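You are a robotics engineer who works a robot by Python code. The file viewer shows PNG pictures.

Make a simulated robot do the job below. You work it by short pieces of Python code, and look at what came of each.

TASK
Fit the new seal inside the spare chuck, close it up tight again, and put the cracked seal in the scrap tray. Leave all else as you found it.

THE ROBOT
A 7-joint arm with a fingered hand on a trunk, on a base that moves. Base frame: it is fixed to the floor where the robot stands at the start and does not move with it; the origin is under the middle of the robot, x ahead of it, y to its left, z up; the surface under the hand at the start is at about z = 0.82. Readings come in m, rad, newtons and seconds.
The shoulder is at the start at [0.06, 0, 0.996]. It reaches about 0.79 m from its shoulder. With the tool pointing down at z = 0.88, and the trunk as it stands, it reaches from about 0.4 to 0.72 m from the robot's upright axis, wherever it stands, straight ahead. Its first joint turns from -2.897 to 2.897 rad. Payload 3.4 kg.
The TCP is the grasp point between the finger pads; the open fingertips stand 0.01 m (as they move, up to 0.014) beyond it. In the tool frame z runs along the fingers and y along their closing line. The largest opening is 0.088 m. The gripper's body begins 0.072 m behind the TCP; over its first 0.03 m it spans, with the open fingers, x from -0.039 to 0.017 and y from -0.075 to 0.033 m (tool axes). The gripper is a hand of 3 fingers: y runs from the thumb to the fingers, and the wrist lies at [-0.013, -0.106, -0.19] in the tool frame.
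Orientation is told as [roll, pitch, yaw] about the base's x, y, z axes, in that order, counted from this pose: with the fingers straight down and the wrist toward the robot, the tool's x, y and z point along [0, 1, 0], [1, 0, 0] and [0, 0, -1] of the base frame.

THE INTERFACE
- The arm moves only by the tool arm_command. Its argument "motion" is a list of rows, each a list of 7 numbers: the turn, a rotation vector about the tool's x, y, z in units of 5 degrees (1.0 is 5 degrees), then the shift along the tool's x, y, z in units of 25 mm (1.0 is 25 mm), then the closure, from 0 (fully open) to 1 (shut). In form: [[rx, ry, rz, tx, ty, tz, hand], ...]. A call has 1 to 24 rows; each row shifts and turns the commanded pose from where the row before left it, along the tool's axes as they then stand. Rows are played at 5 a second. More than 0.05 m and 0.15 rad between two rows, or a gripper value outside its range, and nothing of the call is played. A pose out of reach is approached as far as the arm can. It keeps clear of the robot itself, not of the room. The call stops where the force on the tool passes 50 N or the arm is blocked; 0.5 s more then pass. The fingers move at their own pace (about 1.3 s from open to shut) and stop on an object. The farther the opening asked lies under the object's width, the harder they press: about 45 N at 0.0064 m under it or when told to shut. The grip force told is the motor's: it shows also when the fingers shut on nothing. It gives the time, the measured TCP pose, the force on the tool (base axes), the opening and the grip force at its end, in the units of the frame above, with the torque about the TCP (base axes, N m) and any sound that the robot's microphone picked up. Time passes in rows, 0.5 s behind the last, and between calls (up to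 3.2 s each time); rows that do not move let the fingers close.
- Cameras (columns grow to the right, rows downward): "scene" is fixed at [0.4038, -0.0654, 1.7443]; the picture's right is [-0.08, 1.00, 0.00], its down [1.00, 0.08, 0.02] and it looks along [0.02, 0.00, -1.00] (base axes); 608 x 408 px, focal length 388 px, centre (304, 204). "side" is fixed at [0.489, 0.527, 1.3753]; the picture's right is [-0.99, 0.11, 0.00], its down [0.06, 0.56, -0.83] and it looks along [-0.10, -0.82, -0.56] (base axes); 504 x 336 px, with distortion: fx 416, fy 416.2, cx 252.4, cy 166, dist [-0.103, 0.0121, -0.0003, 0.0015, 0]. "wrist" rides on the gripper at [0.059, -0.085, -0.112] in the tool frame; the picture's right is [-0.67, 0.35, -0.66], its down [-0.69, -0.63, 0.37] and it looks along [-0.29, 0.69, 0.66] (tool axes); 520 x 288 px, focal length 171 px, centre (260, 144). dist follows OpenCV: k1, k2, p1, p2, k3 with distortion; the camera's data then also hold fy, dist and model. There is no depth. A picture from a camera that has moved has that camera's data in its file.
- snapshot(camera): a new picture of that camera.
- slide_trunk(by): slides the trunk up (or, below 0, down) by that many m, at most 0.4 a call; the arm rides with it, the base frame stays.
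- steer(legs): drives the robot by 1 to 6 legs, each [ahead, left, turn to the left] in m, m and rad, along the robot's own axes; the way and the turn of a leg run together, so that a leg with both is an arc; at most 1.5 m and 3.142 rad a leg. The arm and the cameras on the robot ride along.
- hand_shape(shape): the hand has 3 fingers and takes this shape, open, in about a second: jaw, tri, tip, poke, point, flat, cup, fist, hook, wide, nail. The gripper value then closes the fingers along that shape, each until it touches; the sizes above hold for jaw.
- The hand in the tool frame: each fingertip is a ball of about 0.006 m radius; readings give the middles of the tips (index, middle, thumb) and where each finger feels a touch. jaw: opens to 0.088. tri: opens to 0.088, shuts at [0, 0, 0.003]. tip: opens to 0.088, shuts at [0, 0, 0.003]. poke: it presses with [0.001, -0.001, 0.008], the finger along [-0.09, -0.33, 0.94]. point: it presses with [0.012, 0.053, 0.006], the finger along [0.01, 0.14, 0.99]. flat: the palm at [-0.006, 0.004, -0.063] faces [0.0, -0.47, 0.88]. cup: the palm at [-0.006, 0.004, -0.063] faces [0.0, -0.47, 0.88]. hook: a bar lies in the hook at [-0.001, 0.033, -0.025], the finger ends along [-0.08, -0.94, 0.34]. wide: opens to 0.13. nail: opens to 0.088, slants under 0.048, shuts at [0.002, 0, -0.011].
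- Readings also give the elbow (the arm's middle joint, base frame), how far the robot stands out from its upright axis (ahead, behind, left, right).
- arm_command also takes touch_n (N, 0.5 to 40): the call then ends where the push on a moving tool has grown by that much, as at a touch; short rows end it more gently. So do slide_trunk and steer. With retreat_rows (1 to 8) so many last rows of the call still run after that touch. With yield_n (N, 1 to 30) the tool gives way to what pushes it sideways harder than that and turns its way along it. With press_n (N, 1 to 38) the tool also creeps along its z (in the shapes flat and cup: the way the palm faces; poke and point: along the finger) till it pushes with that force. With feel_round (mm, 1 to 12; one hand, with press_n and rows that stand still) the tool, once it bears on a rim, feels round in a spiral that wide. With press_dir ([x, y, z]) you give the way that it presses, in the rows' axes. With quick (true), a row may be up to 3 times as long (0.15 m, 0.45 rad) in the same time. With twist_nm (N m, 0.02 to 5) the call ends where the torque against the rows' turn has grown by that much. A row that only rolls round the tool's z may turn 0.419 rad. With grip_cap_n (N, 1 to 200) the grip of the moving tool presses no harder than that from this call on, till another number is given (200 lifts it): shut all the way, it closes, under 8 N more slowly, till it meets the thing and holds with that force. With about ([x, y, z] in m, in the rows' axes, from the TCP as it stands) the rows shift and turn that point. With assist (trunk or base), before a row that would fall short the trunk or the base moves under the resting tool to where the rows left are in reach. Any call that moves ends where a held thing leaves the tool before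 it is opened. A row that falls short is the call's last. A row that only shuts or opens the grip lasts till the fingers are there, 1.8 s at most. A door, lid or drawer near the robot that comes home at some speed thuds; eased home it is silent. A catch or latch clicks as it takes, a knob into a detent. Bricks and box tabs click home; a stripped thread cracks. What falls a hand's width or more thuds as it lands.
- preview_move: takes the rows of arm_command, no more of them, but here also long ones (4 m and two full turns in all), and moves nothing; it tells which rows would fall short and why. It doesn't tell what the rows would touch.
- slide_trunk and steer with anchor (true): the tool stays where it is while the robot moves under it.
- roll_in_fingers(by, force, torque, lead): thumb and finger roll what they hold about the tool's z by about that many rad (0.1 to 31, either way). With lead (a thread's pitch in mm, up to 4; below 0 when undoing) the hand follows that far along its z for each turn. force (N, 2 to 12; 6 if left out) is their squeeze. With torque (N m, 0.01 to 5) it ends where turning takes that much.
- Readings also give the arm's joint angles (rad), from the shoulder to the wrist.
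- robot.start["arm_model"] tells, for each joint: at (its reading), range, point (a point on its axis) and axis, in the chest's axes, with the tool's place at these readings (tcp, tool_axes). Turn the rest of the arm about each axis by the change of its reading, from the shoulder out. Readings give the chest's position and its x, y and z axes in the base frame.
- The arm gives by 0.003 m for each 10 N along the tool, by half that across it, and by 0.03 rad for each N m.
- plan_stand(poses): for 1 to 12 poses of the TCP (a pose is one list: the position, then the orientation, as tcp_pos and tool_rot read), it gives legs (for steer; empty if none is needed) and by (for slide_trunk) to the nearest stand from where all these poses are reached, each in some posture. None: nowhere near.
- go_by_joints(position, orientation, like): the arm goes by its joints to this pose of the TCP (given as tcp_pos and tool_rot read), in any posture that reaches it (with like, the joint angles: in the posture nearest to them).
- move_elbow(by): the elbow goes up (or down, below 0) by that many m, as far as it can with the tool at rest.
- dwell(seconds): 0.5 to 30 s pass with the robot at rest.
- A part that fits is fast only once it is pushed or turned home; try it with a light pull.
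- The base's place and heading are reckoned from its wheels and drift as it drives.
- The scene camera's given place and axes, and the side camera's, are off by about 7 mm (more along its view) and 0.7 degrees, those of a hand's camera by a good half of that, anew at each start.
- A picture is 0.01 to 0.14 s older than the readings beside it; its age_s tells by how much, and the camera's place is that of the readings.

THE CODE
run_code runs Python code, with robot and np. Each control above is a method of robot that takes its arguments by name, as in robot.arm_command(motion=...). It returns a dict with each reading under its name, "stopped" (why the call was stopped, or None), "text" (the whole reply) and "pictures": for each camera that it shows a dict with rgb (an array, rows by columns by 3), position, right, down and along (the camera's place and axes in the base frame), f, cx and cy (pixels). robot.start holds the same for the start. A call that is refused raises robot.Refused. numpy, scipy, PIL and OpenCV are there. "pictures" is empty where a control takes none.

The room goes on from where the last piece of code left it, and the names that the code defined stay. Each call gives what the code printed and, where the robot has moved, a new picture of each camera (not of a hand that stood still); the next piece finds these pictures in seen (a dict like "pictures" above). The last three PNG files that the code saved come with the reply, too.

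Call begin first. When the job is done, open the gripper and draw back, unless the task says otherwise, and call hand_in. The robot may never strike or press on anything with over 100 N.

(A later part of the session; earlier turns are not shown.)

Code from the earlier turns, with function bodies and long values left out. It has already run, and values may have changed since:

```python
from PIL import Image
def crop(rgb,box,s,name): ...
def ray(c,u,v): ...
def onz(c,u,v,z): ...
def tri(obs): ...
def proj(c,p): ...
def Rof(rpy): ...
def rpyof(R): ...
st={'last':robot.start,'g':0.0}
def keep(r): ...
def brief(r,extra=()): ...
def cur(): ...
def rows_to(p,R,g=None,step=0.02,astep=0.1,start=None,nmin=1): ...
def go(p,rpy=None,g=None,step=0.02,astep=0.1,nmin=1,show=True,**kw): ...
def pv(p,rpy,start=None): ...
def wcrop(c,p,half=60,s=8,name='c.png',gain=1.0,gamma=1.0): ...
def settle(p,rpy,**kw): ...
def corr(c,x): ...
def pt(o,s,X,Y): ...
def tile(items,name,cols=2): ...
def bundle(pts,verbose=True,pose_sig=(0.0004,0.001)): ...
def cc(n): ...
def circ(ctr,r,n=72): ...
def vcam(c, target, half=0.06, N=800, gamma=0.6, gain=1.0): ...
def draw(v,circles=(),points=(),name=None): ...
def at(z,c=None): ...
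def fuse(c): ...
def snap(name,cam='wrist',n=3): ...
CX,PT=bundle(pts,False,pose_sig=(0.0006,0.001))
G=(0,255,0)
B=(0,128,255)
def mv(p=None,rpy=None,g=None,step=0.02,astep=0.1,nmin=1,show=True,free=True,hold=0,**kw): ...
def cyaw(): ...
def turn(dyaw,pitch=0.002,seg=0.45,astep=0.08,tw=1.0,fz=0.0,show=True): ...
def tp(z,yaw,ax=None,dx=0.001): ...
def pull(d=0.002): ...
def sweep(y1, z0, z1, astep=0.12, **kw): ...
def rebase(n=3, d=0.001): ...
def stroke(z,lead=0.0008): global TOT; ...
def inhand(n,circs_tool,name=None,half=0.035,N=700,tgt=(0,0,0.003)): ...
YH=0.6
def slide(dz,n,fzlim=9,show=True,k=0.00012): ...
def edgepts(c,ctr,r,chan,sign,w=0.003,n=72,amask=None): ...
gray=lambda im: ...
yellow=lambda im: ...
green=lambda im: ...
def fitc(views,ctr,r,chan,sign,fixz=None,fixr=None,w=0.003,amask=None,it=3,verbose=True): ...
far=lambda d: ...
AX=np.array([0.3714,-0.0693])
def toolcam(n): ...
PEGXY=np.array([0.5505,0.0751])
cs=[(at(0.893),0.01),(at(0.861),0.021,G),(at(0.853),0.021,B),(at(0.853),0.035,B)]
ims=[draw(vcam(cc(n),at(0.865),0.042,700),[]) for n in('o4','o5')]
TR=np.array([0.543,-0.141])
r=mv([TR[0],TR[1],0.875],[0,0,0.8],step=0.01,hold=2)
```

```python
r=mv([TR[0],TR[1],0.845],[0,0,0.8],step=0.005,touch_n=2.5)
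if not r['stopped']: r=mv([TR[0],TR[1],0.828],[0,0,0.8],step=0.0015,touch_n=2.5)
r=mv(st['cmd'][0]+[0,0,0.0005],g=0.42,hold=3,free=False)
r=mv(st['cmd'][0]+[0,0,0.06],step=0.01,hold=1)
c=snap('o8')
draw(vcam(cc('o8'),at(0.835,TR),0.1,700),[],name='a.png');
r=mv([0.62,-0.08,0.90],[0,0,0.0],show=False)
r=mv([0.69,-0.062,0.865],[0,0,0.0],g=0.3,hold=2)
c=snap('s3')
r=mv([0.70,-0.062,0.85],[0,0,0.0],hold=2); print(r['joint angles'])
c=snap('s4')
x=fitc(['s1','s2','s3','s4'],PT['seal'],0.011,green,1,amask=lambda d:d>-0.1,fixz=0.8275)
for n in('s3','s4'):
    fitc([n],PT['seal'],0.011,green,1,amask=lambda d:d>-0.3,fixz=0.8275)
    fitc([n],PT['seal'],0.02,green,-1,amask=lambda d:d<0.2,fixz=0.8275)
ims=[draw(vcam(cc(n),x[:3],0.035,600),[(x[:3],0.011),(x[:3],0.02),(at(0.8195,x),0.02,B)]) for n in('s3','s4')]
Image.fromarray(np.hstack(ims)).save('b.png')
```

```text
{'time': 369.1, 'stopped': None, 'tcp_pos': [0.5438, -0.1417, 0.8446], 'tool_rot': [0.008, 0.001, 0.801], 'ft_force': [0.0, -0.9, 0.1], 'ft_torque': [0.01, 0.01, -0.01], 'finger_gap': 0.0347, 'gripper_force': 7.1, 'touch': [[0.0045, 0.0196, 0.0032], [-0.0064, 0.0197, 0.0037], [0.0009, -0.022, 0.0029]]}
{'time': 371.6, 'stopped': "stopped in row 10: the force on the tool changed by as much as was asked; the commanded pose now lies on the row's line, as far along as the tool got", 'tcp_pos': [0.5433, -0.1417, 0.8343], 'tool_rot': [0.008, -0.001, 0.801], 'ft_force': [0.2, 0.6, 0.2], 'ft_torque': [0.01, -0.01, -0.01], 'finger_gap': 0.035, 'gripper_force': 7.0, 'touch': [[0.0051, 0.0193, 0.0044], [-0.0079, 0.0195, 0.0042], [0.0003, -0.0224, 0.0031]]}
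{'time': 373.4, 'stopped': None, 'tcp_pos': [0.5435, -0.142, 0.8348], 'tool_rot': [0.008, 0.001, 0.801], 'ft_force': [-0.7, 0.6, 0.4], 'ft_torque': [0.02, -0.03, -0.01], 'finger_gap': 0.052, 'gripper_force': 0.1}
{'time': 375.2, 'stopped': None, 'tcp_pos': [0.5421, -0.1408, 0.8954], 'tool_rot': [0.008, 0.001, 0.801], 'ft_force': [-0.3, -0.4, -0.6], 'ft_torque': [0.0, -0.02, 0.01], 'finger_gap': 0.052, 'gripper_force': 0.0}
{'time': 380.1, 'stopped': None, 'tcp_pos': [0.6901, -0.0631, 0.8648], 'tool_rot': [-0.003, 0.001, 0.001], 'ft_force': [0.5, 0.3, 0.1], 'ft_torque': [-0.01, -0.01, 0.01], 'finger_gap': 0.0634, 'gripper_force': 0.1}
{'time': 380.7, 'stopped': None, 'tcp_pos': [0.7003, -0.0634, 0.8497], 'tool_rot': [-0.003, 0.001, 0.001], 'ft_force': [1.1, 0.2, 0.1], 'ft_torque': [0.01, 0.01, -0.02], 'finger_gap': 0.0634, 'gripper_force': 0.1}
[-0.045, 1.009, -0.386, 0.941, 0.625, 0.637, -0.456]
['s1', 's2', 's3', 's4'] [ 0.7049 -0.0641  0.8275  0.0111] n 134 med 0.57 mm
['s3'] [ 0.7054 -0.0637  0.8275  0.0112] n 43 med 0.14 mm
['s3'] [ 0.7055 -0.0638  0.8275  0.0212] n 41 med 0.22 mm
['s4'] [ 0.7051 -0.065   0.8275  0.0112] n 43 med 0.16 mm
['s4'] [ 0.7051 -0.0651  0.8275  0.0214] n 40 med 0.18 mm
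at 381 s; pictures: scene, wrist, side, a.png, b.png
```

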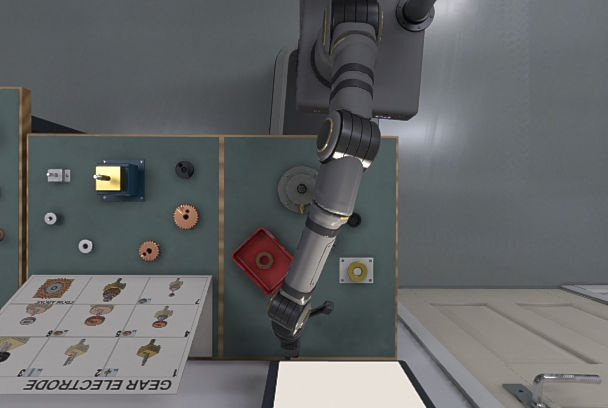

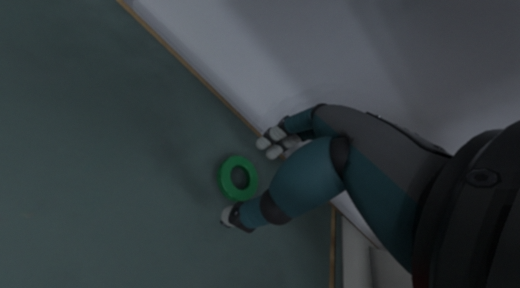

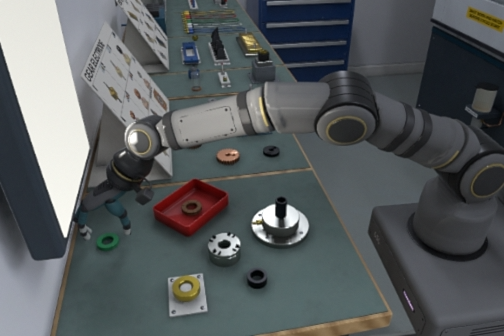

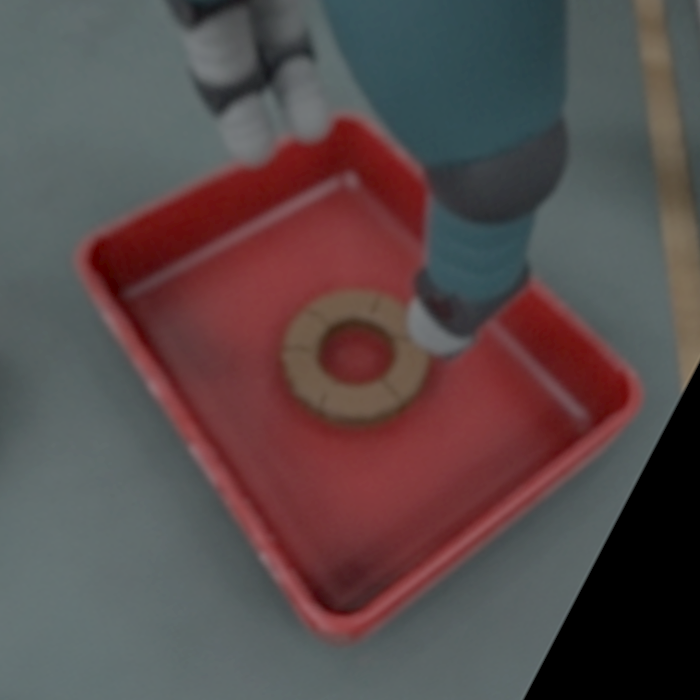

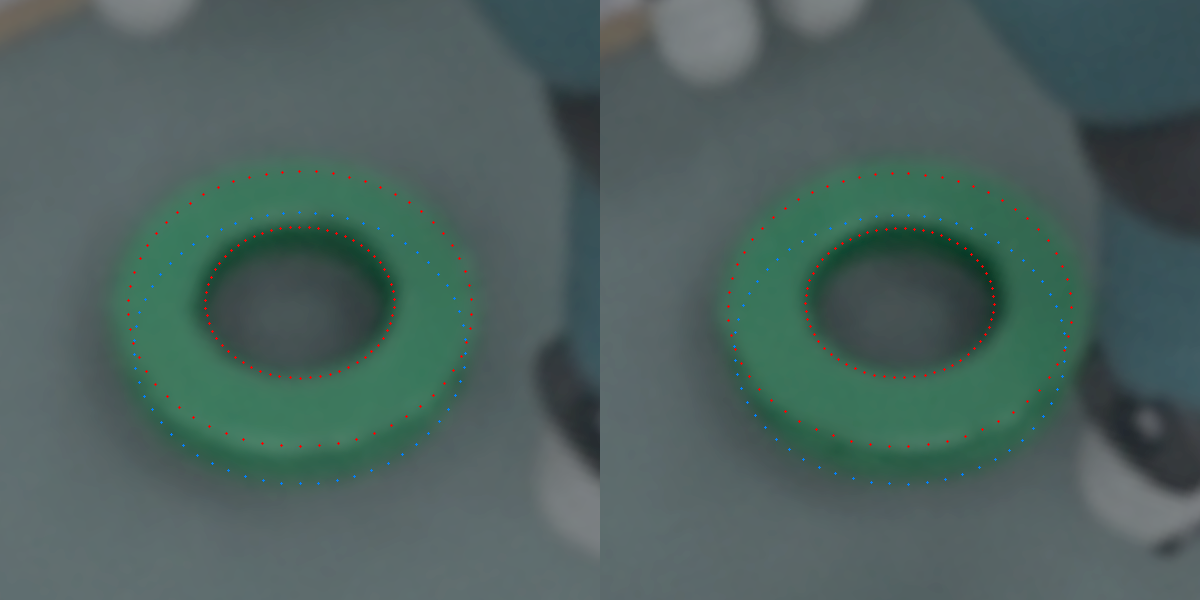

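```python
NSXY=np.array([0.7048,-0.0641])
r=mv(tp(0.846,0,NSXY,0.002),[0,0,0],g=0.38,show=False)
rebase(3)
r=mv(tp(0.824,0,NSXY,0.002),[0,0,0],step=0.001,touch_n=2.5); print(r['fingertips'])
r=mv(st['cmd'][0]+[0,0,-0.0008],hold=3,free=False); print(r.get('mean force'))
c=snap('s5')
r=mv(g=1.0,grip_cap_n=7,hold=6,free=False); print(r['fingertips'],r.get('mean force'))
c=snap('s6')
ims=[draw(vcam(cc(n),at(0.8275,NSXY),0.04,700),[(at(0.8275,NSXY),0.0112),(at(0.8275,NSXY),0.021)]) for n in('s5','s6')]
Image.fromarray(np.hstack(ims)).save('a.png')
```

```text
rebase [-0.0001  0.0006 -0.    ] [-0.0024 -0.0008  0.0008]
{'time': 387.6, 'stopped': "stopped in row 19: the force on the tool changed by as much as was asked; the commanded pose now lies on the row's line, as far along as the tool got", 'tcp_pos': [0.7042, -0.0629, 0.8294], 'tool_rot': [-0.003, -0.004, -0.002], 'ft_force': [0.1, -0.1, 1.2], 'ft_torque': [-0.02, -0.05, 0.0], 'finger_gap': 0.055, 'gripper_force': 0.0, 'touch': [None, [-0.0074, 0.0327, 0.0104], None]}
[[0.0048, 0.0325, 0.0039], [-0.0088, 0.0331, 0.0028], [-0.0001, -0.0333, 0.0028]]
{'time': 388.5, 'stopped': None, 'tcp_pos': [0.7042, -0.0628, 0.8294], 'tool_rot': [-0.002, -0.004, -0.002], 'ft_force': [-0.1, -1.0, 2.4], 'ft_torque': [-0.01, -0.03, 0.0], 'finger_gap': 0.055, 'gripper_force': 0.1, 'touch': [None, [-0.0073, 0.0325, 0.0101], None]}
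[-0.29, -0.65, 1.43]
{'time': 390.3, 'stopped': None, 'tcp_pos': [0.7046, -0.0624, 0.8289], 'tool_rot': [-0.002, -0.002, 0.0], 'ft_force': [0.5, -1.4, 2.3], 'ft_torque': [0.0, -0.04, -0.01], 'finger_gap': 0.0362, 'gripper_force': 7.3, 'touch': [[0.0071, 0.0209, 0.0054], [-0.0075, 0.0186, 0.0026], [-0.0003, -0.0223, 0.0032]]}
[[0.0049, 0.0229, 0.0027], [-0.0099, 0.0223, 0.0028], [0.0, -0.027, 0.0014]] [0.34, -0.19, 1.74]
at 390 s; pictures: scene, wrist, side, a.png
```

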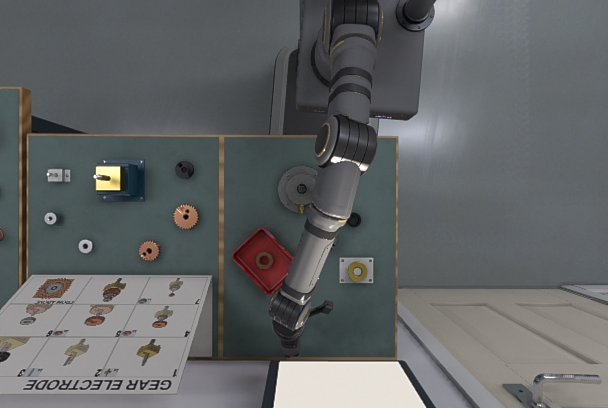

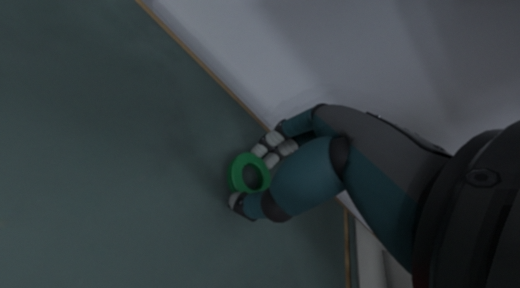

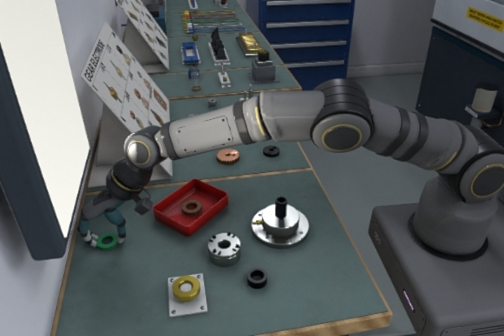

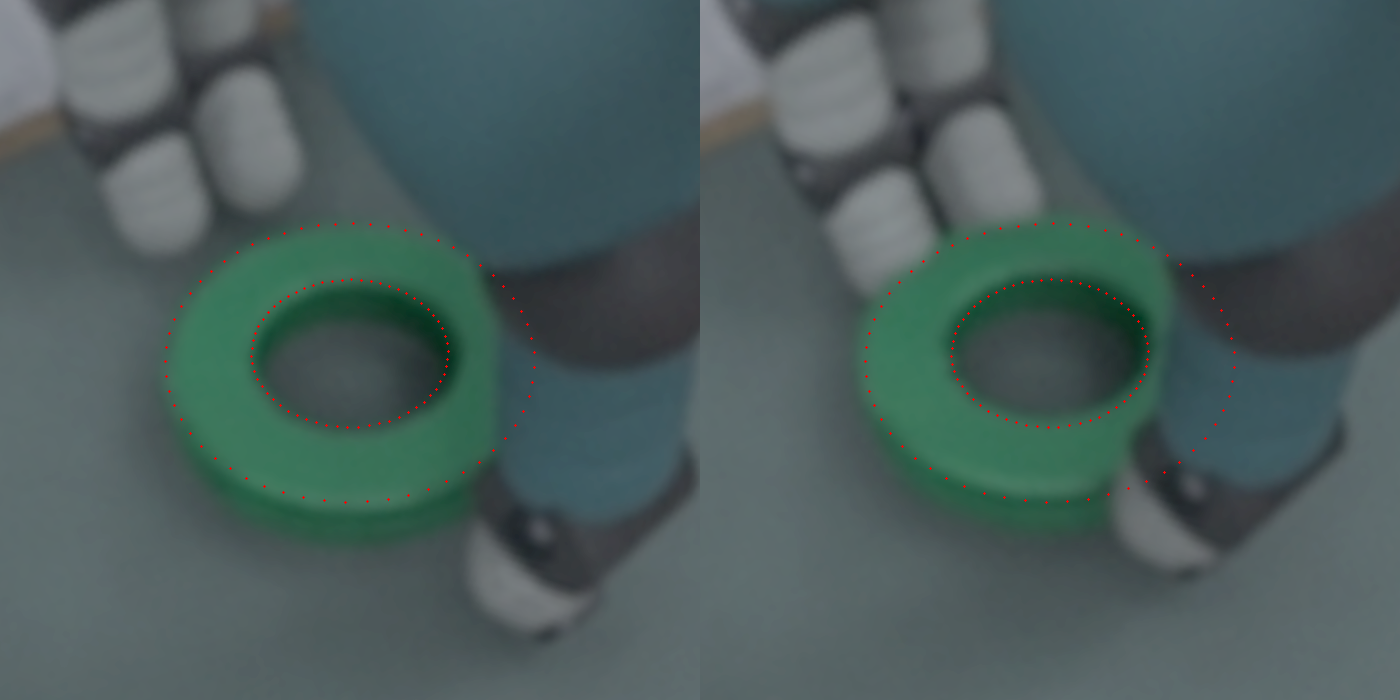

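```python
r=mv(st['cmd'][0]+[0,0,0.008],step=0.002,hold=2,free=False)
c=snap('s7')
r=mv(st['cmd'][0]+[-0.02,0,0.02],step=0.006,hold=2)
c=snap('s8')
def sealfit(n,z=-0.002):
    a=fitc([toolcam(n)],[-0.001,-0.002,z],0.0112,green,1,fixz=z,w=0.003,amask=lambda d:d>-0.3)
    b=fitc([toolcam(n)],[-0.001,-0.002,z],0.021,green,-1,fixz=z,fixr=0.0212,w=0.003,amask=far)
    return a
for n in('s6','s7','s8'): x=sealfit(n)
ims=[draw(vcam(toolcam(n),[0,0,-0.003],0.035,500),[(x[:3],0.0112),(x[:3],0.021),(x[:3]-[0,0,0.0075],0.021,B)]) for n in('s6','s7','s8')]
Image.fromarray(np.hstack(ims)).save('a.png')
```

```text
{'time': 391.8, 'stopped': None, 'tcp_pos': [0.7052, -0.0625, 0.8362], 'tool_rot': [-0.002, -0.002, 0.0], 'ft_force': [-0.5, 0.4, -0.2], 'ft_torque': [-0.02, -0.03, 0.01], 'finger_gap': 0.0359, 'gripper_force': 7.0, 'touch': [[0.0041, 0.0205, 0.0029], [-0.0081, 0.0185, 0.0032], [0.0001, -0.0215, 0.0023]]}
{'time': 393.3, 'stopped': None, 'tcp_pos': [0.6857, -0.0612, 0.8572], 'tool_rot': [-0.002, -0.002, 0.0], 'ft_force': [0.2, -0.4, -0.1], 'ft_torque': [0.01, 0.02, -0.03], 'finger_gap': 0.0359, 'gripper_force': 6.6, 'touch': [[0.0034, 0.0188, 0.0029], [-0.0078, 0.0193, 0.0036], [0.0008, -0.0218, 0.0018]]}
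 [ 0.0015 -0.0024 -0.002   0.0112] n 43 med 0.14 mm
 [ 0.0012 -0.0021 -0.002   0.0212] n 32 med 0.36 mm
 [ 0.0014 -0.0022 -0.002   0.0112] n 42 med 0.25 mm
 [ 0.0008 -0.0017 -0.002   0.0212] n 32 med 0.37 mm
 [ 0.0006 -0.0017 -0.002   0.0108] n 42 med 0.18 mm
 [ 0.0008 -0.0019 -0.002   0.0212] n 32 med 0.18 mm
at 393 s; pictures: scene, wrist, side, a.png
```

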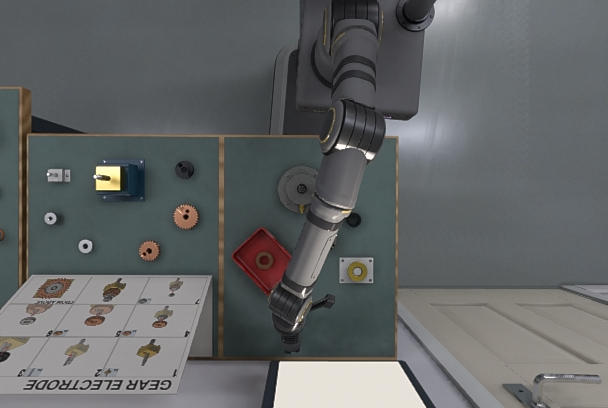

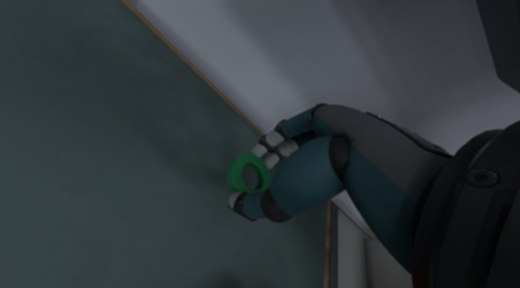

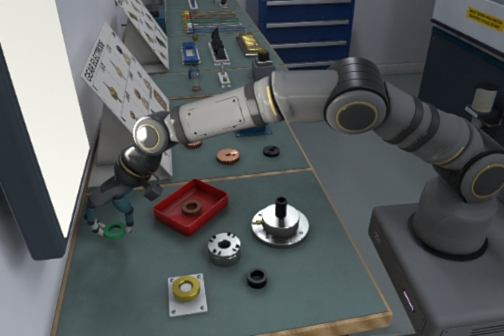

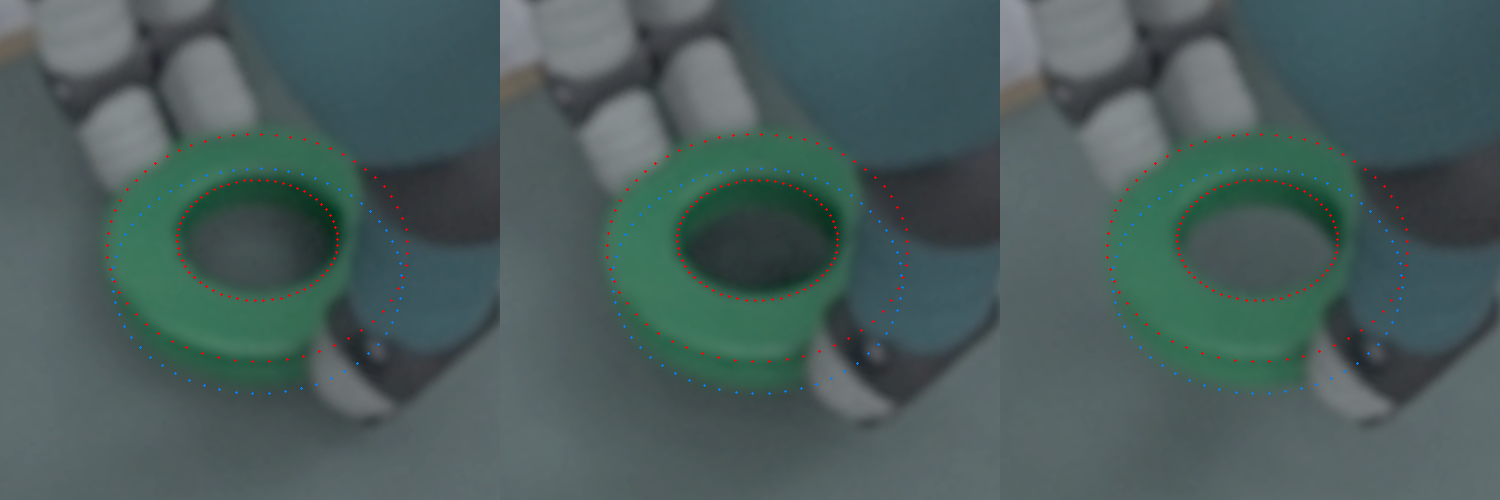

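```python
def tp2(z,yaw,ax,off):
    # off = (tool y, tool x) of the held ring's centre
    R=Rof([0,0,yaw]); return np.array([ax[0],ax[1],z])-off[0]*R[:,1]-off[1]*R[:,0]
r=mv([0.62,-0.05,0.92],[0,0,0.1],step=0.012,show=False)
OFF=(0.0004,-0.0018)
r=mv(tp2(0.925,YH,AX,OFF),[0,0,YH],step=0.015,hold=1)
rebase(4)
r=mv(tp2(0.922,YH,AX,OFF),[0,0,YH],step=0.004,hold=2)
c=snap('s9'); x=sealfit('s9')
r=mv(tp2(0.908,YH,AX,OFF),[0,0,YH],step=0.003,hold=2)
c=snap('s10')
ims=[draw(vcam(cc(n),at(0.895,AX),0.035,700),[(at(0.8935,AX),0.01),(at(0.854,AX),0.01,B),(at(0.854,AX),0.035,B)]) for n in('s9','s10')]
Image.fromarray(np.hstack(ims)).save('a.png')
```

```text
{'time': 400.1, 'stopped': None, 'tcp_pos': [0.3703, -0.0676, 0.9261], 'tool_rot': [-0.001, -0.002, 0.597], 'ft_force': [-0.4, -0.4, 0.0], 'ft_torque': [-0.01, 0.03, -0.01], 'finger_gap': 0.0359, 'gripper_force': 7.0, 'touch': [[0.0055, 0.0191, 0.0024], [-0.0085, 0.0194, 0.0031], [-0.0006, -0.0211, 0.0024]]}
rebase [-0.0002 -0.0007  0.0003] [ 0.0002 -0.0017 -0.0028]
{'time': 402.8, 'stopped': None, 'tcp_pos': [0.3708, -0.0671, 0.9219], 'tool_rot': [-0.001, -0.002, 0.597], 'ft_force': [-0.9, 0.3, 0.0], 'ft_torque': [0.01, 0.04, 0.0], 'finger_gap': 0.0352, 'gripper_force': 7.1, 'touch': [[0.0031, 0.0194, 0.0035], [-0.0073, 0.0189, 0.003], [0.0001, -0.0223, 0.0036]]}
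 [ 0.0003 -0.0017 -0.002   0.0109] n 43 med 0.23 mm
 [ 0.0007 -0.0024 -0.002   0.0212] n 31 med 0.31 mm
{'time': 404.4, 'stopped': None, 'tcp_pos': [0.3702, -0.0675, 0.9082], 'tool_rot': [0.0, -0.001, 0.606], 'ft_force': [0.7, 0.4, 0.8], 'ft_torque': [0.03, 0.01, -0.01], 'finger_gap': 0.0352, 'gripper_force': 6.7, 'touch': [[0.0037, 0.0182, 0.0036], [-0.0075, 0.0188, 0.0028], [-0.0004, -0.0218, 0.0036]]}
at 404 s; pictures: scene, wrist, side, a.png
```

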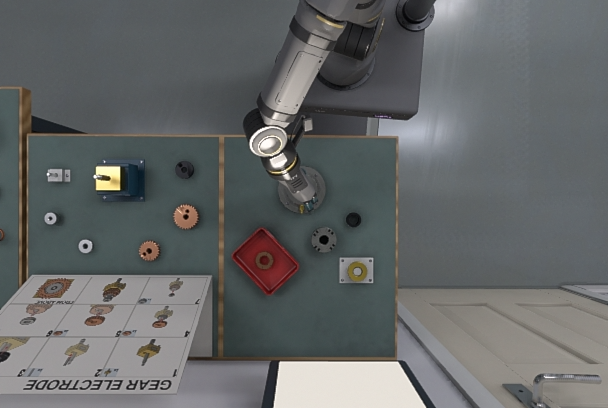

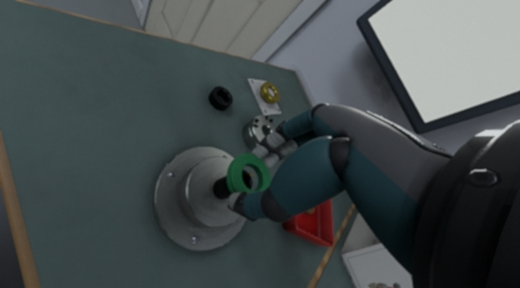

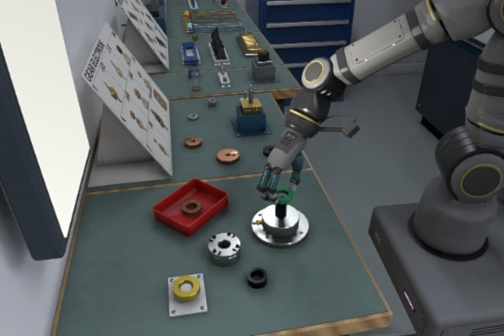

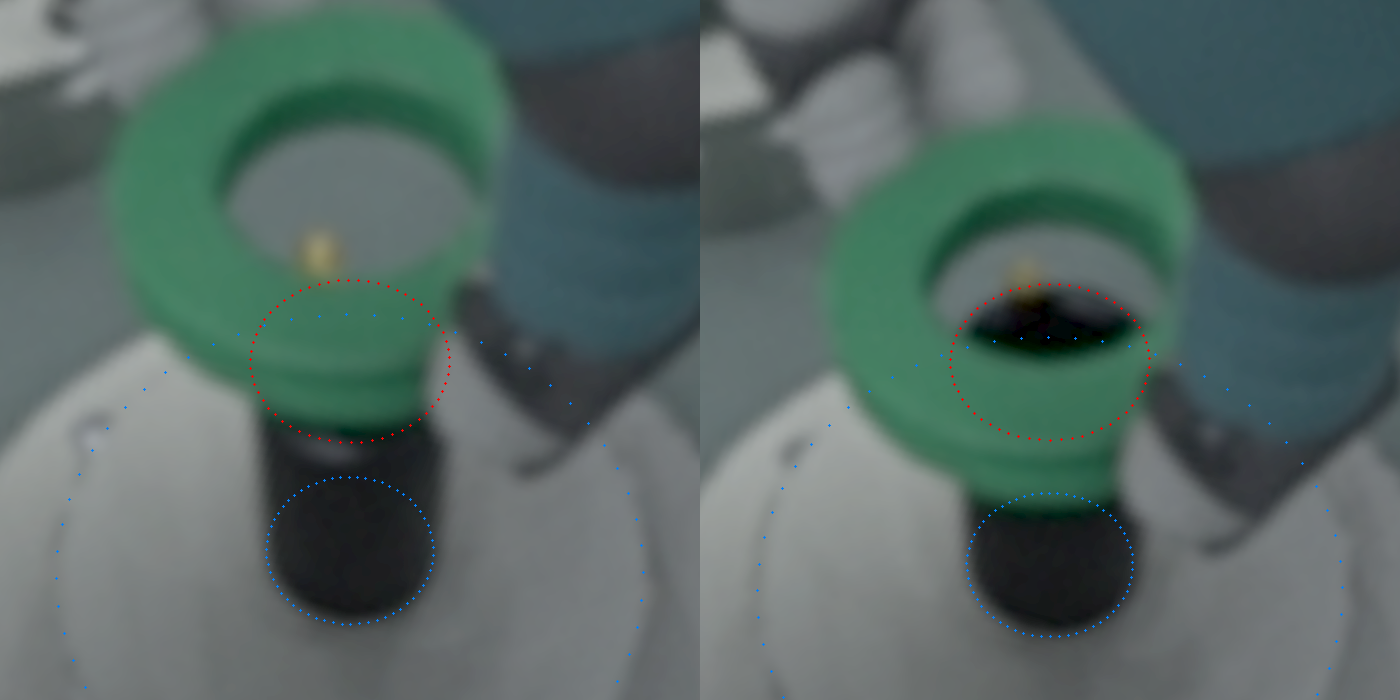

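```python
r=mv(tp2(0.896,YH,AX,OFF),[0,0,YH],step=0.0008,touch_n=1.5,hold=2,free=False); print(r.get('mean force'))
c=snap('s11')
draw(vcam(cc('s11'),at(0.893,AX),0.035,700),[(at(0.8935,AX),0.01),(at(0.854,AX),0.01,B),(at(0.854,AX),0.035,B)],name='a.png');
```

```text
{'time': 407.7, 'stopped': "stopped in row 14: the force on the tool changed by as much as was asked; the commanded pose now lies on the row's line, as far along as the tool got", 'tcp_pos': [0.3706, -0.0676, 0.8987], 'tool_rot': [0.0, -0.003, 0.606], 'ft_force': [1.2, -0.9, -1.9], 'ft_torque': [0.01, 0.06, -0.01], 'finger_gap': 0.0339, 'gripper_force': 7.3, 'touch': [[0.0037, 0.019, 0.0039], [-0.0087, 0.0187, 0.0026], [-0.0004, -0.0221, 0.0026]]}
None
at 408 s; pictures: scene, wrist, side, a.png
```

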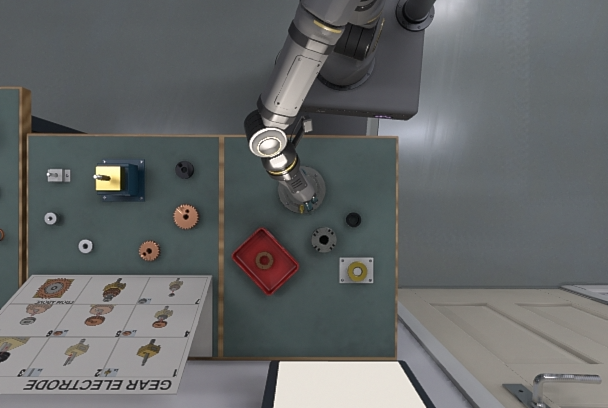

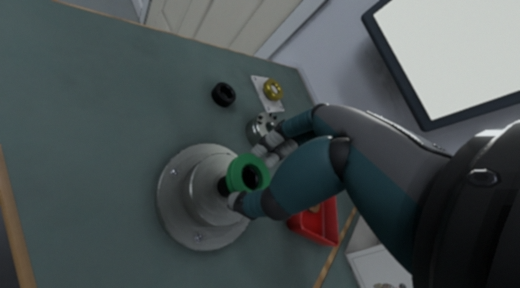

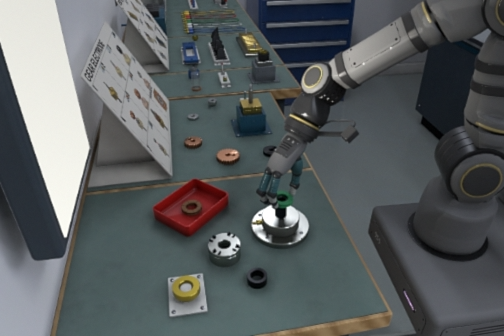

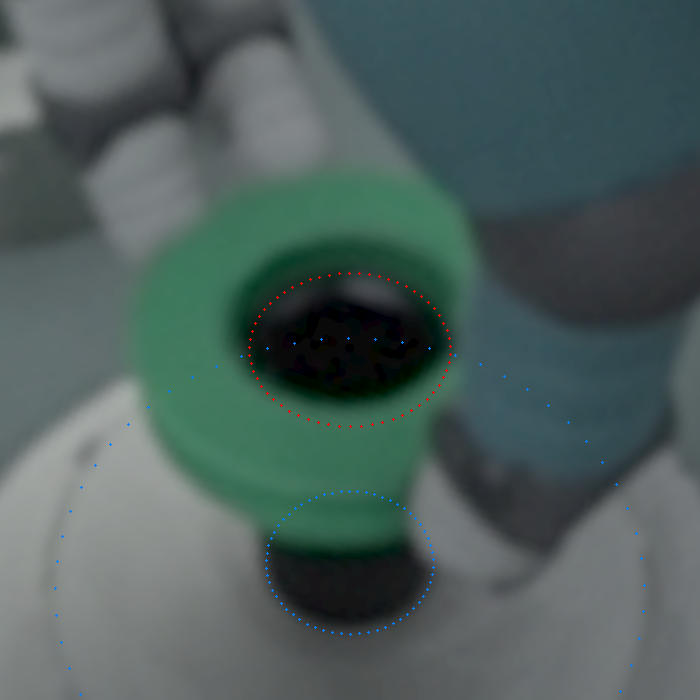

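```python
r=mv(hold=3,free=False); print(r.get('mean force'))
r=slide(-0.0015,5,fzlim=2.0,k=0.0002)
c=snap('s12')
draw(vcam(cc('s12'),at(0.89,AX),0.035,700),[(at(0.8935,AX),0.01),(at(0.854,AX),0.01,B),(at(0.854,AX),0.035,B)],name='a.png');
```

```text
{'time': 408.6, 'stopped': None, 'tcp_pos': [0.3706, -0.0676, 0.8987], 'tool_rot': [0.0, -0.003, 0.606], 'ft_force': [1.7, -0.9, -0.9], 'ft_torque': [-0.02, -0.01, -0.03], 'finger_gap': 0.0339, 'gripper_force': 7.2, 'touch': [[0.0033, 0.019, 0.0042], [-0.0077, 0.0195, 0.0032], [0.0005, -0.0223, 0.0025]]}
[1.25, -1.2, -0.94]
[ 0.3708 -0.0678  0.8972] [0.3706, -0.068, 0.8969] [0.29, -0.79, 0.15] [-0.02, 0.01, 0.0] 0.0339 None
[ 0.3709 -0.068   0.8957] [0.3713, -0.0676, 0.8955] [0.05, 0.12, -0.45] [0.0, 0.01, 0.02] 0.0342 None
[ 0.3709 -0.068   0.8942] [0.371, -0.0684, 0.8939] [0.51, -1.06, 0.63] [0.02, 0.02, 0.04] 0.0343 None
[ 0.371  -0.0682  0.8927] [0.3717, -0.0681, 0.8945] [0.04, 0.14, 0.28] [-0.02, 0.04, -0.02] 0.0353 None
[ 0.371  -0.0682  0.8912] [0.3706, -0.0674, 0.8913] [0.19, -0.33, 0.15] [-0.01, -0.01, -0.02] 0.0356 None
at 413 s; pictures: scene, wrist, side, a.png
```

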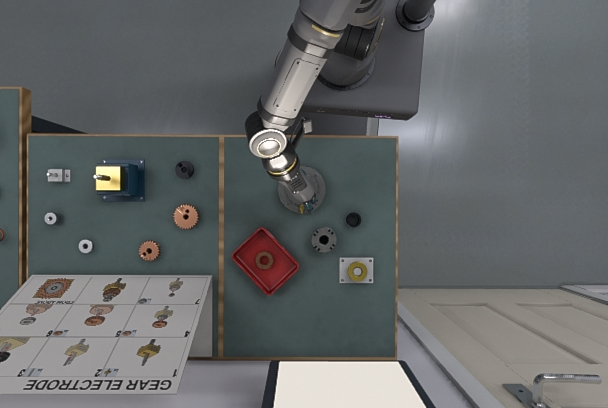

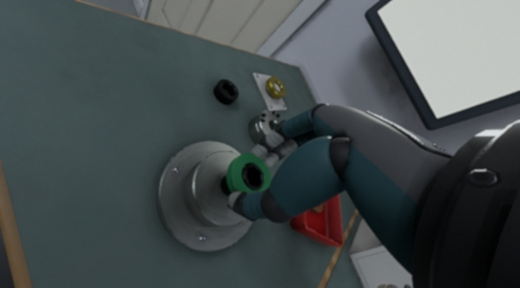

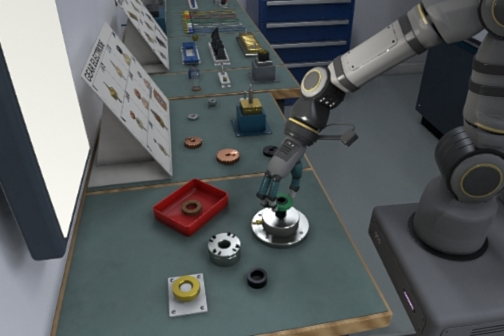

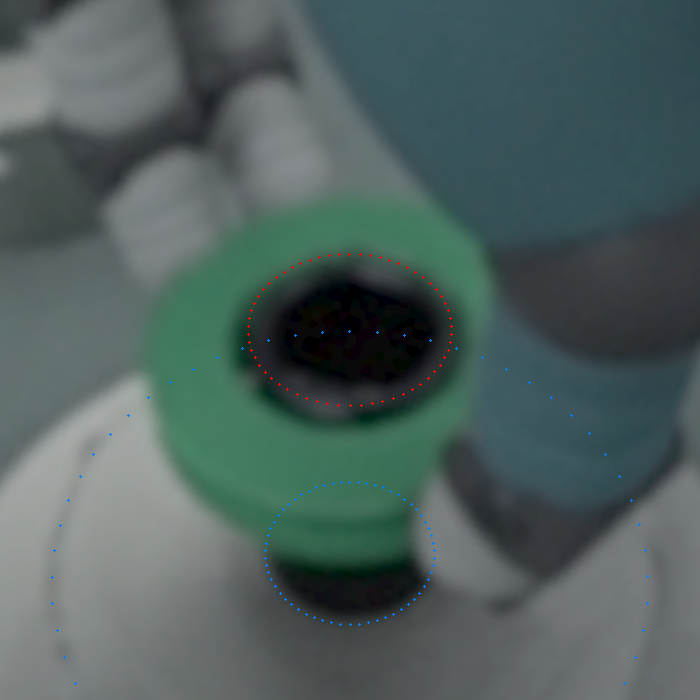

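```python
r=slide(-0.004,5,fzlim=2.5,k=0.0002)
if abs(r['mean force'][2])<2.5:
    r=mv(st['cmd'][0]+[0,0,-0.011],step=0.001,touch_n=3,free=False)
    r=mv(st['cmd'][0]+[0,0,-0.0006],hold=3,free=False); print(r.get('mean force'))
c=snap('s13')
ims=[draw(vcam(cc(n),at(0.865,AX),0.042,700),[(at(0.8935,AX),0.01),(at(0.854,AX),0.021,B),(at(0.8615,AX),0.021)]) for n in('o4','s13')]
Image.fromarray(np.hstack(ims)).save('a.png')
```

```text
[ 0.3711 -0.0682  0.8872] [0.3697, -0.0679, 0.8869] [0.18, -0.29, -0.01] [0.0, 0.0, 0.0] 0.0356 None
[ 0.3711 -0.0683  0.8832] [0.3712, -0.0675, 0.8834] [0.02, 0.22, -0.01] [0.0, -0.02, 0.02] 0.0356 None
[ 0.3711 -0.0682  0.8792] [0.3724, -0.0679, 0.8784] [0.06, 0.1, -0.11] [0.03, -0.01, -0.02] 0.035 None
[ 0.3711 -0.0682  0.8752] [0.3711, -0.0675, 0.8755] [0.13, 0.25, 0.11] [0.01, -0.03, -0.01] 0.035 None
[ 0.3711 -0.0682  0.8712] [0.3703, -0.0666, 0.8715] [-0.31, -0.46, 0.28] [-0.03, -0.03, 0.03] 0.035 None
{'time': 422.7, 'stopped': "stopped in row 12: the force on the tool changed by as much as was asked; the commanded pose now lies on the row's line, as far along as the tool got", 'tcp_pos': [0.3705, -0.0674, 0.8636], 'tool_rot': [0.0, -0.003, 0.606], 'ft_force': [1.0, -0.6, 1.4], 'ft_torque': [0.01, -0.01, 0.02], 'finger_gap': 0.0343, 'gripper_force': 7.0, 'touch': [[0.0048, 0.0202, 0.0041], [-0.0087, 0.0185, 0.0033], [0.0002, -0.0221, 0.0027]]}
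{'time': 423.6, 'stopped': None, 'tcp_pos': [0.3703, -0.0673, 0.8636], 'tool_rot': [0.0, -0.003, 0.606], 'ft_force': [0.4, -0.2, 0.7], 'ft_torque': [-0.01, -0.05, -0.02], 'finger_gap': 0.0347, 'gripper_force': 7.8, 'touch': [[0.0042, 0.0194, 0.0036], [-0.0078, 0.0189, 0.0037], [-0.0002, -0.0208, 0.0028]]}
[0.9, -0.42, 0.75]
at 424 s; pictures: scene, wrist, side, a.png
```

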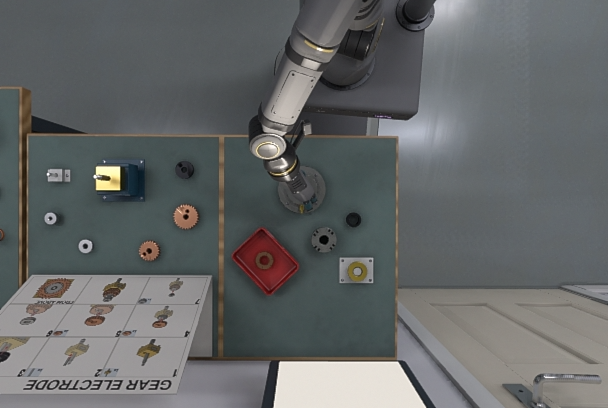

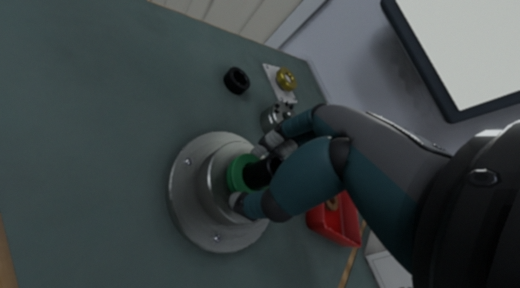

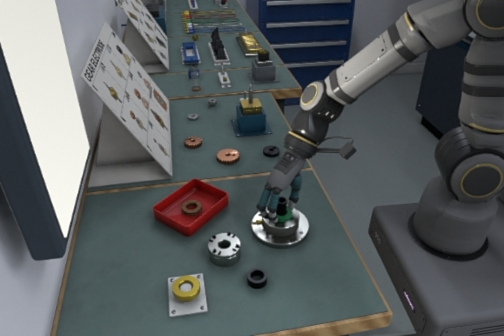

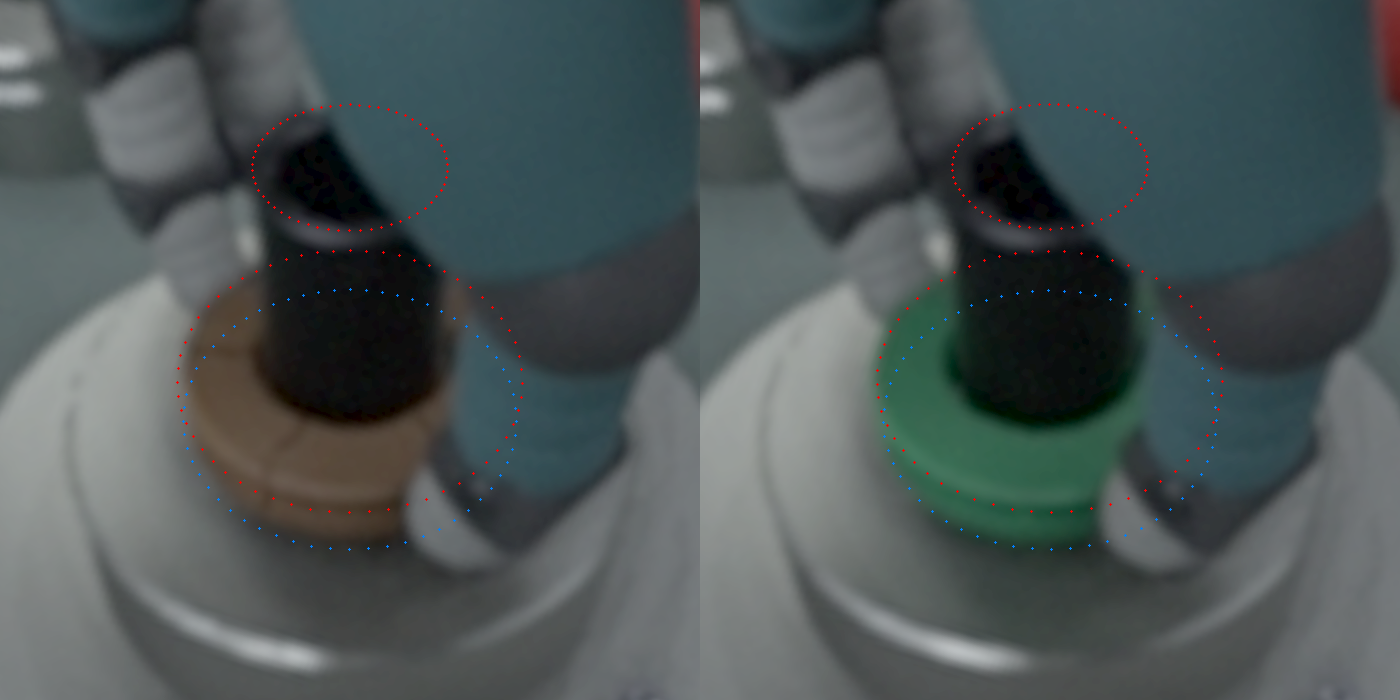

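```python
r=mv(st['cmd'][0]+[0,0,0.0006],g=0.35,hold=3,free=False)
r=mv(st['cmd'][0]+[0,0,0.05],step=0.008,hold=2)
c=snap('s14')
im1=draw(vcam(cc('s14'),at(0.865,AX),0.042,600),[(at(0.854,AX),0.021,B),(at(0.8615,AX),0.021)])
im2=vcam(snap('d9','side',n=6),at(0.87)+np.array([0.016,0,0]),0.045,600,gamma=0.7)['rgb']
r=mv([0.45,-0.02,0.925],[0,0,YH],g=0.25,show=False)
r=mv(tp(0.885,YH,PEGXY,0.0025),[0,0,YH],show=False)
r=mv(tp(0.865,YH,PEGXY,0.0025),[0,0,YH],step=0.008,show=False)
rebase(4)
r=mv(tp(0.8415,YH,PEGXY,0.0025),[0,0,YH],step=0.004,touch_n=3,hold=1)
r=mv(g=1.0,grip_cap_n=14,hold=5,free=False); print(r['fingertips'],r.get('mean force'))
r=slide(0.004,4,fzlim=5)
r=mv(st['cmd'][0]+[0,0,0.03],step=0.008,hold=2)
c=snap('b11')
def brassfit(n):
    a=fitc([toolcam(n)],[-0.001,-0.002,0.0035],0.0115,yellow,1,fixz=0.0035,w=0.003,amask=lambda d:d>0.2)
    b=fitc([toolcam(n)],[-0.001,-0.002,0.0035],0.022,yellow,-1,fixz=0.0035,fixr=0.022,w=0.003,amask=far)
brassfit('b11')
ims=[draw(vcam(toolcam(n),[0,0,0],0.035,600),[([0.000,-0.003,0.0035],0.011),([0.000,-0.003,0.0035],0.022),([0.000,-0.003,-0.01],0.022,G)]) for n in('b7','b11')]
Image.fromarray(np.vstack([np.hstack([im1,im2]),np.hstack(ims)])).save('a.png')
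```

```text
{'time': 425.6, 'stopped': None, 'tcp_pos': [0.3709, -0.0679, 0.8635], 'tool_rot': [0.0, -0.003, 0.606], 'ft_force': [0.3, -0.1, 0.1], 'ft_torque': [0.01, -0.01, 0.01], 'finger_gap': 0.0564, 'gripper_force': 0.0}
{'time': 427.5, 'stopped': None, 'tcp_pos': [0.371, -0.0684, 0.913], 'tool_rot': [0.0, -0.001, 0.606], 'ft_force': [-0.1, -0.2, -0.2], 'ft_torque': [-0.04, 0.0, 0.02], 'finger_gap': 0.0564, 'gripper_force': 0.1}
rebase [-0.0003 -0.0008 -0.0001] [ 0.0013 -0.0005 -0.0008]
{'time': 436.3, 'stopped': None, 'tcp_pos': [0.5485, 0.0779, 0.8422], 'tool_rot': [0.001, -0.001, 0.599], 'ft_force': [-0.4, -0.3, -0.3], 'ft_torque': [0.01, -0.02, 0.0], 'finger_gap': 0.0652, 'gripper_force': 0.0}
{'time': 438.9, 'stopped': None, 'tcp_pos': [0.5485, 0.0782, 0.842], 'tool_rot': [0.001, 0.001, 0.599], 'ft_force': [-0.5, 0.7, 1.4], 'ft_torque': [0.02, 0.02, -0.01], 'finger_gap': 0.0379, 'gripper_force': 14.0, 'touch': [[0.0037, 0.0208, 0.0026], [-0.0078, 0.0218, 0.0031], [-0.0003, -0.0231, 0.002]]}
[[0.0054, 0.0237, 0.0022], [-0.0095, 0.0258, 0.003], [-0.0002, -0.0256, 0.0016]] [0.24, 0.16, -0.04]
[0.549  0.0773 0.8456] [0.5476, 0.0763, 0.8464] [-0.13, 0.13, -1.42] [-0.03, -0.04, 0.02] 0.0376 None
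[0.549  0.0773 0.8496] [0.5485, 0.0768, 0.8503] [0.02, -0.28, -1.35] [-0.01, -0.01, 0.02] 0.0376 None
[0.549  0.0773 0.8536] [0.5496, 0.0769, 0.8532] [-0.15, 0.31, -0.97] [0.03, 0.0, 0.0] 0.0374 None
[0.549  0.0773 0.8576] [0.5493, 0.0765, 0.8555] [0.07, 0.15, -1.08] [0.02, 0.01, 0.03] 0.0374 None
{'time': 445.6, 'stopped': None, 'tcp_pos': [0.5501, 0.0775, 0.8874], 'tool_rot': [0.001, -0.001, 0.599], 'ft_force': [0.2, 1.1, -1.8], 'ft_torque': [0.01, 0.0, 0.0], 'finger_gap': 0.0369, 'gripper_force': 13.9, 'touch': [[0.0047, 0.0203, 0.0031], [-0.0091, 0.021, 0.0041], [-0.0002, -0.023, 0.0019]]}
 [-0.001  -0.0029  0.0035  0.0107] n 30 med 0.14 mm
 [-0.0013 -0.0028  0.0035  0.022 ] n 25 med 0.24 mm
at 446 s; pictures: scene, wrist, side, a.png
```

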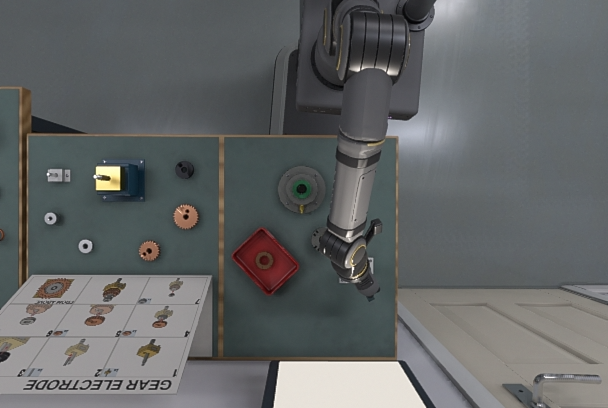

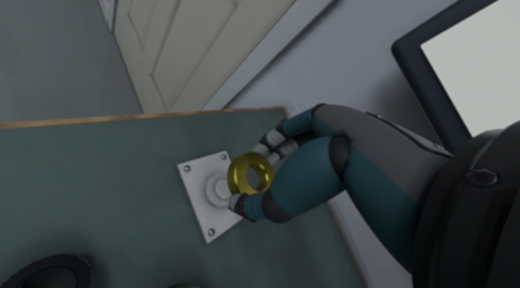

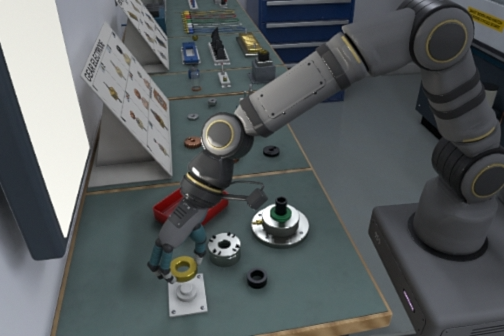

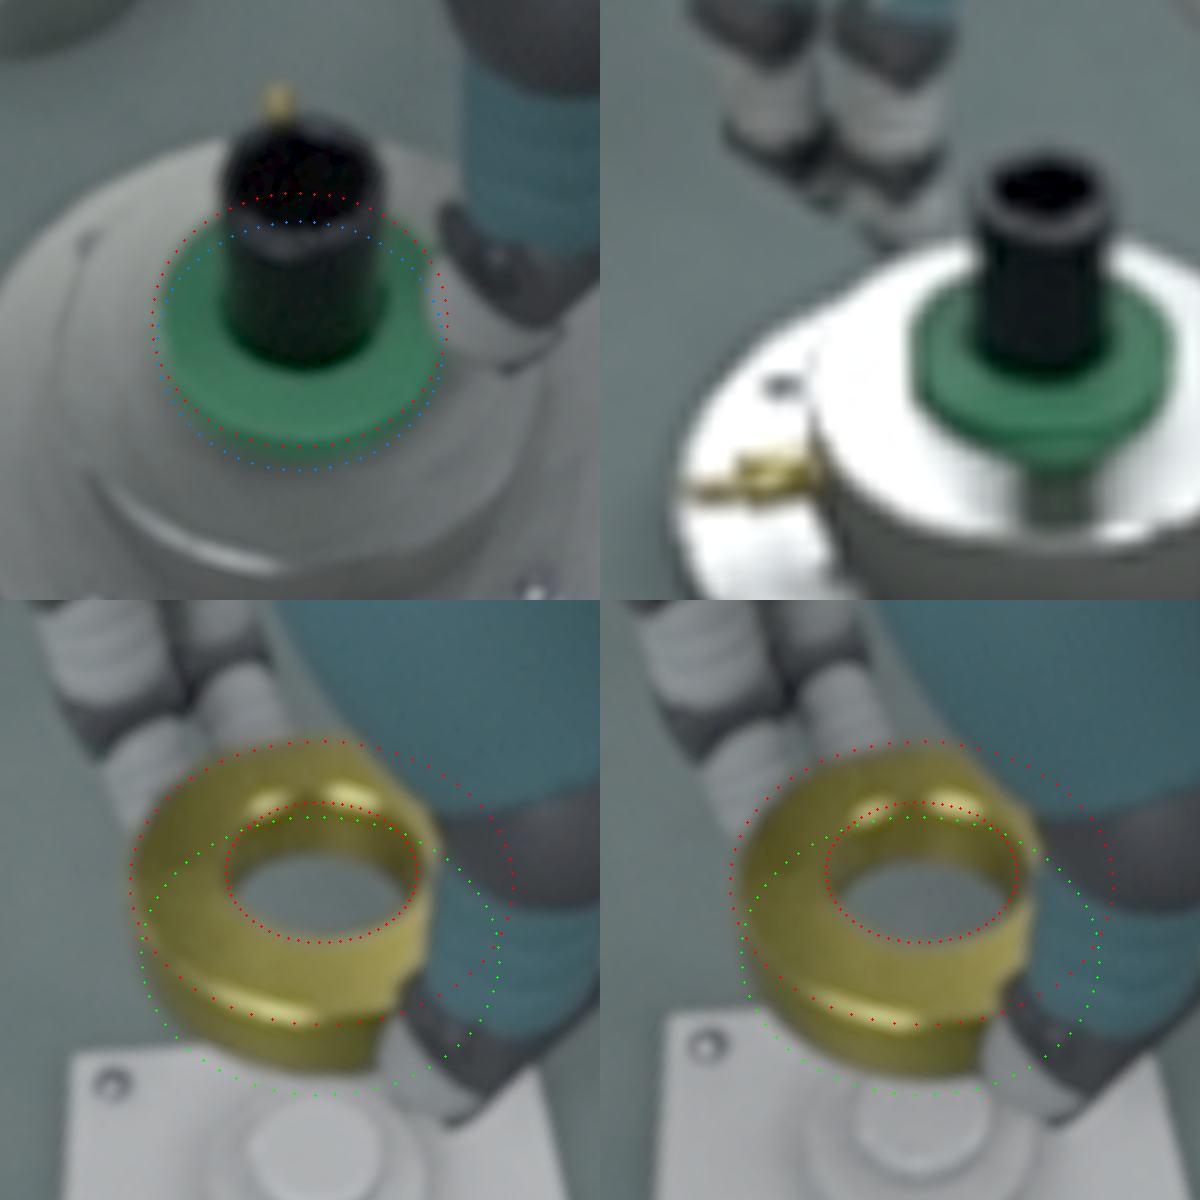

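```python
AX=np.array([0.3716,-0.0692]); OFF=(-0.0006,-0.0025)
r=mv([0.50,0.04,0.925],[0,0,YH],step=0.012,show=False)
r=mv(tp2(0.925,YH,AX,OFF),[0,0,YH],step=0.015,hold=1,show=False)
r=mv(tp2(0.912,YH,AX,OFF),[0,0,YH],step=0.004,hold=1,show=False)
rebase(4)
r=mv(tp2(0.908,YH,AX,OFF),[0,0,YH],step=0.002,hold=2,free=False)
c=snap('b12')
r=mv(tp2(0.895,YH,AX,OFF),[0,0,YH],step=0.0008,touch_n=2.0,hold=2,free=False); print(r.get('mean force'))
c=snap('b13')
ims=[draw(vcam(cc(n),at(0.895,AX),0.035,700),[(at(0.8935,AX),0.01),(at(0.8615,AX),0.01,B)]) for n in('b12','b13')]
Image.fromarray(np.hstack(ims)).save('a.png')
```

```text
rebase [-0.0005 -0.0006  0.    ] [ 0.0011 -0.0002 -0.0008]
{'time': 455.1, 'stopped': None, 'tcp_pos': [0.3712, -0.0665, 0.9077], 'tool_rot': [0.001, -0.001, 0.599], 'ft_force': [-0.1, 0.1, -1.4], 'ft_torque': [0.0, 0.0, -0.01], 'finger_gap': 0.0368, 'gripper_force': 13.9, 'touch': [[0.005, 0.0205, 0.0029], [-0.008, 0.0211, 0.0038], [0.0005, -0.023, 0.0043]]}
{'time': 458.2, 'stopped': "stopped in row 13: the force on the tool changed by as much as was asked; the commanded pose now lies on the row's line, as far along as the tool got", 'tcp_pos': [0.3707, -0.0659, 0.8993], 'tool_rot': [0.001, -0.001, 0.599], 'ft_force': [-2.2, -1.3, -1.9], 'ft_torque': [0.0, -0.01, 0.0], 'finger_gap': 0.0364, 'gripper_force': 13.9, 'touch': [[0.0052, 0.0195, 0.0026], [-0.0069, 0.0212, 0.0033], [0.0014, -0.0234, 0.0026]]}
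None
at 458 s; pictures: scene, wrist, side, a.png
```

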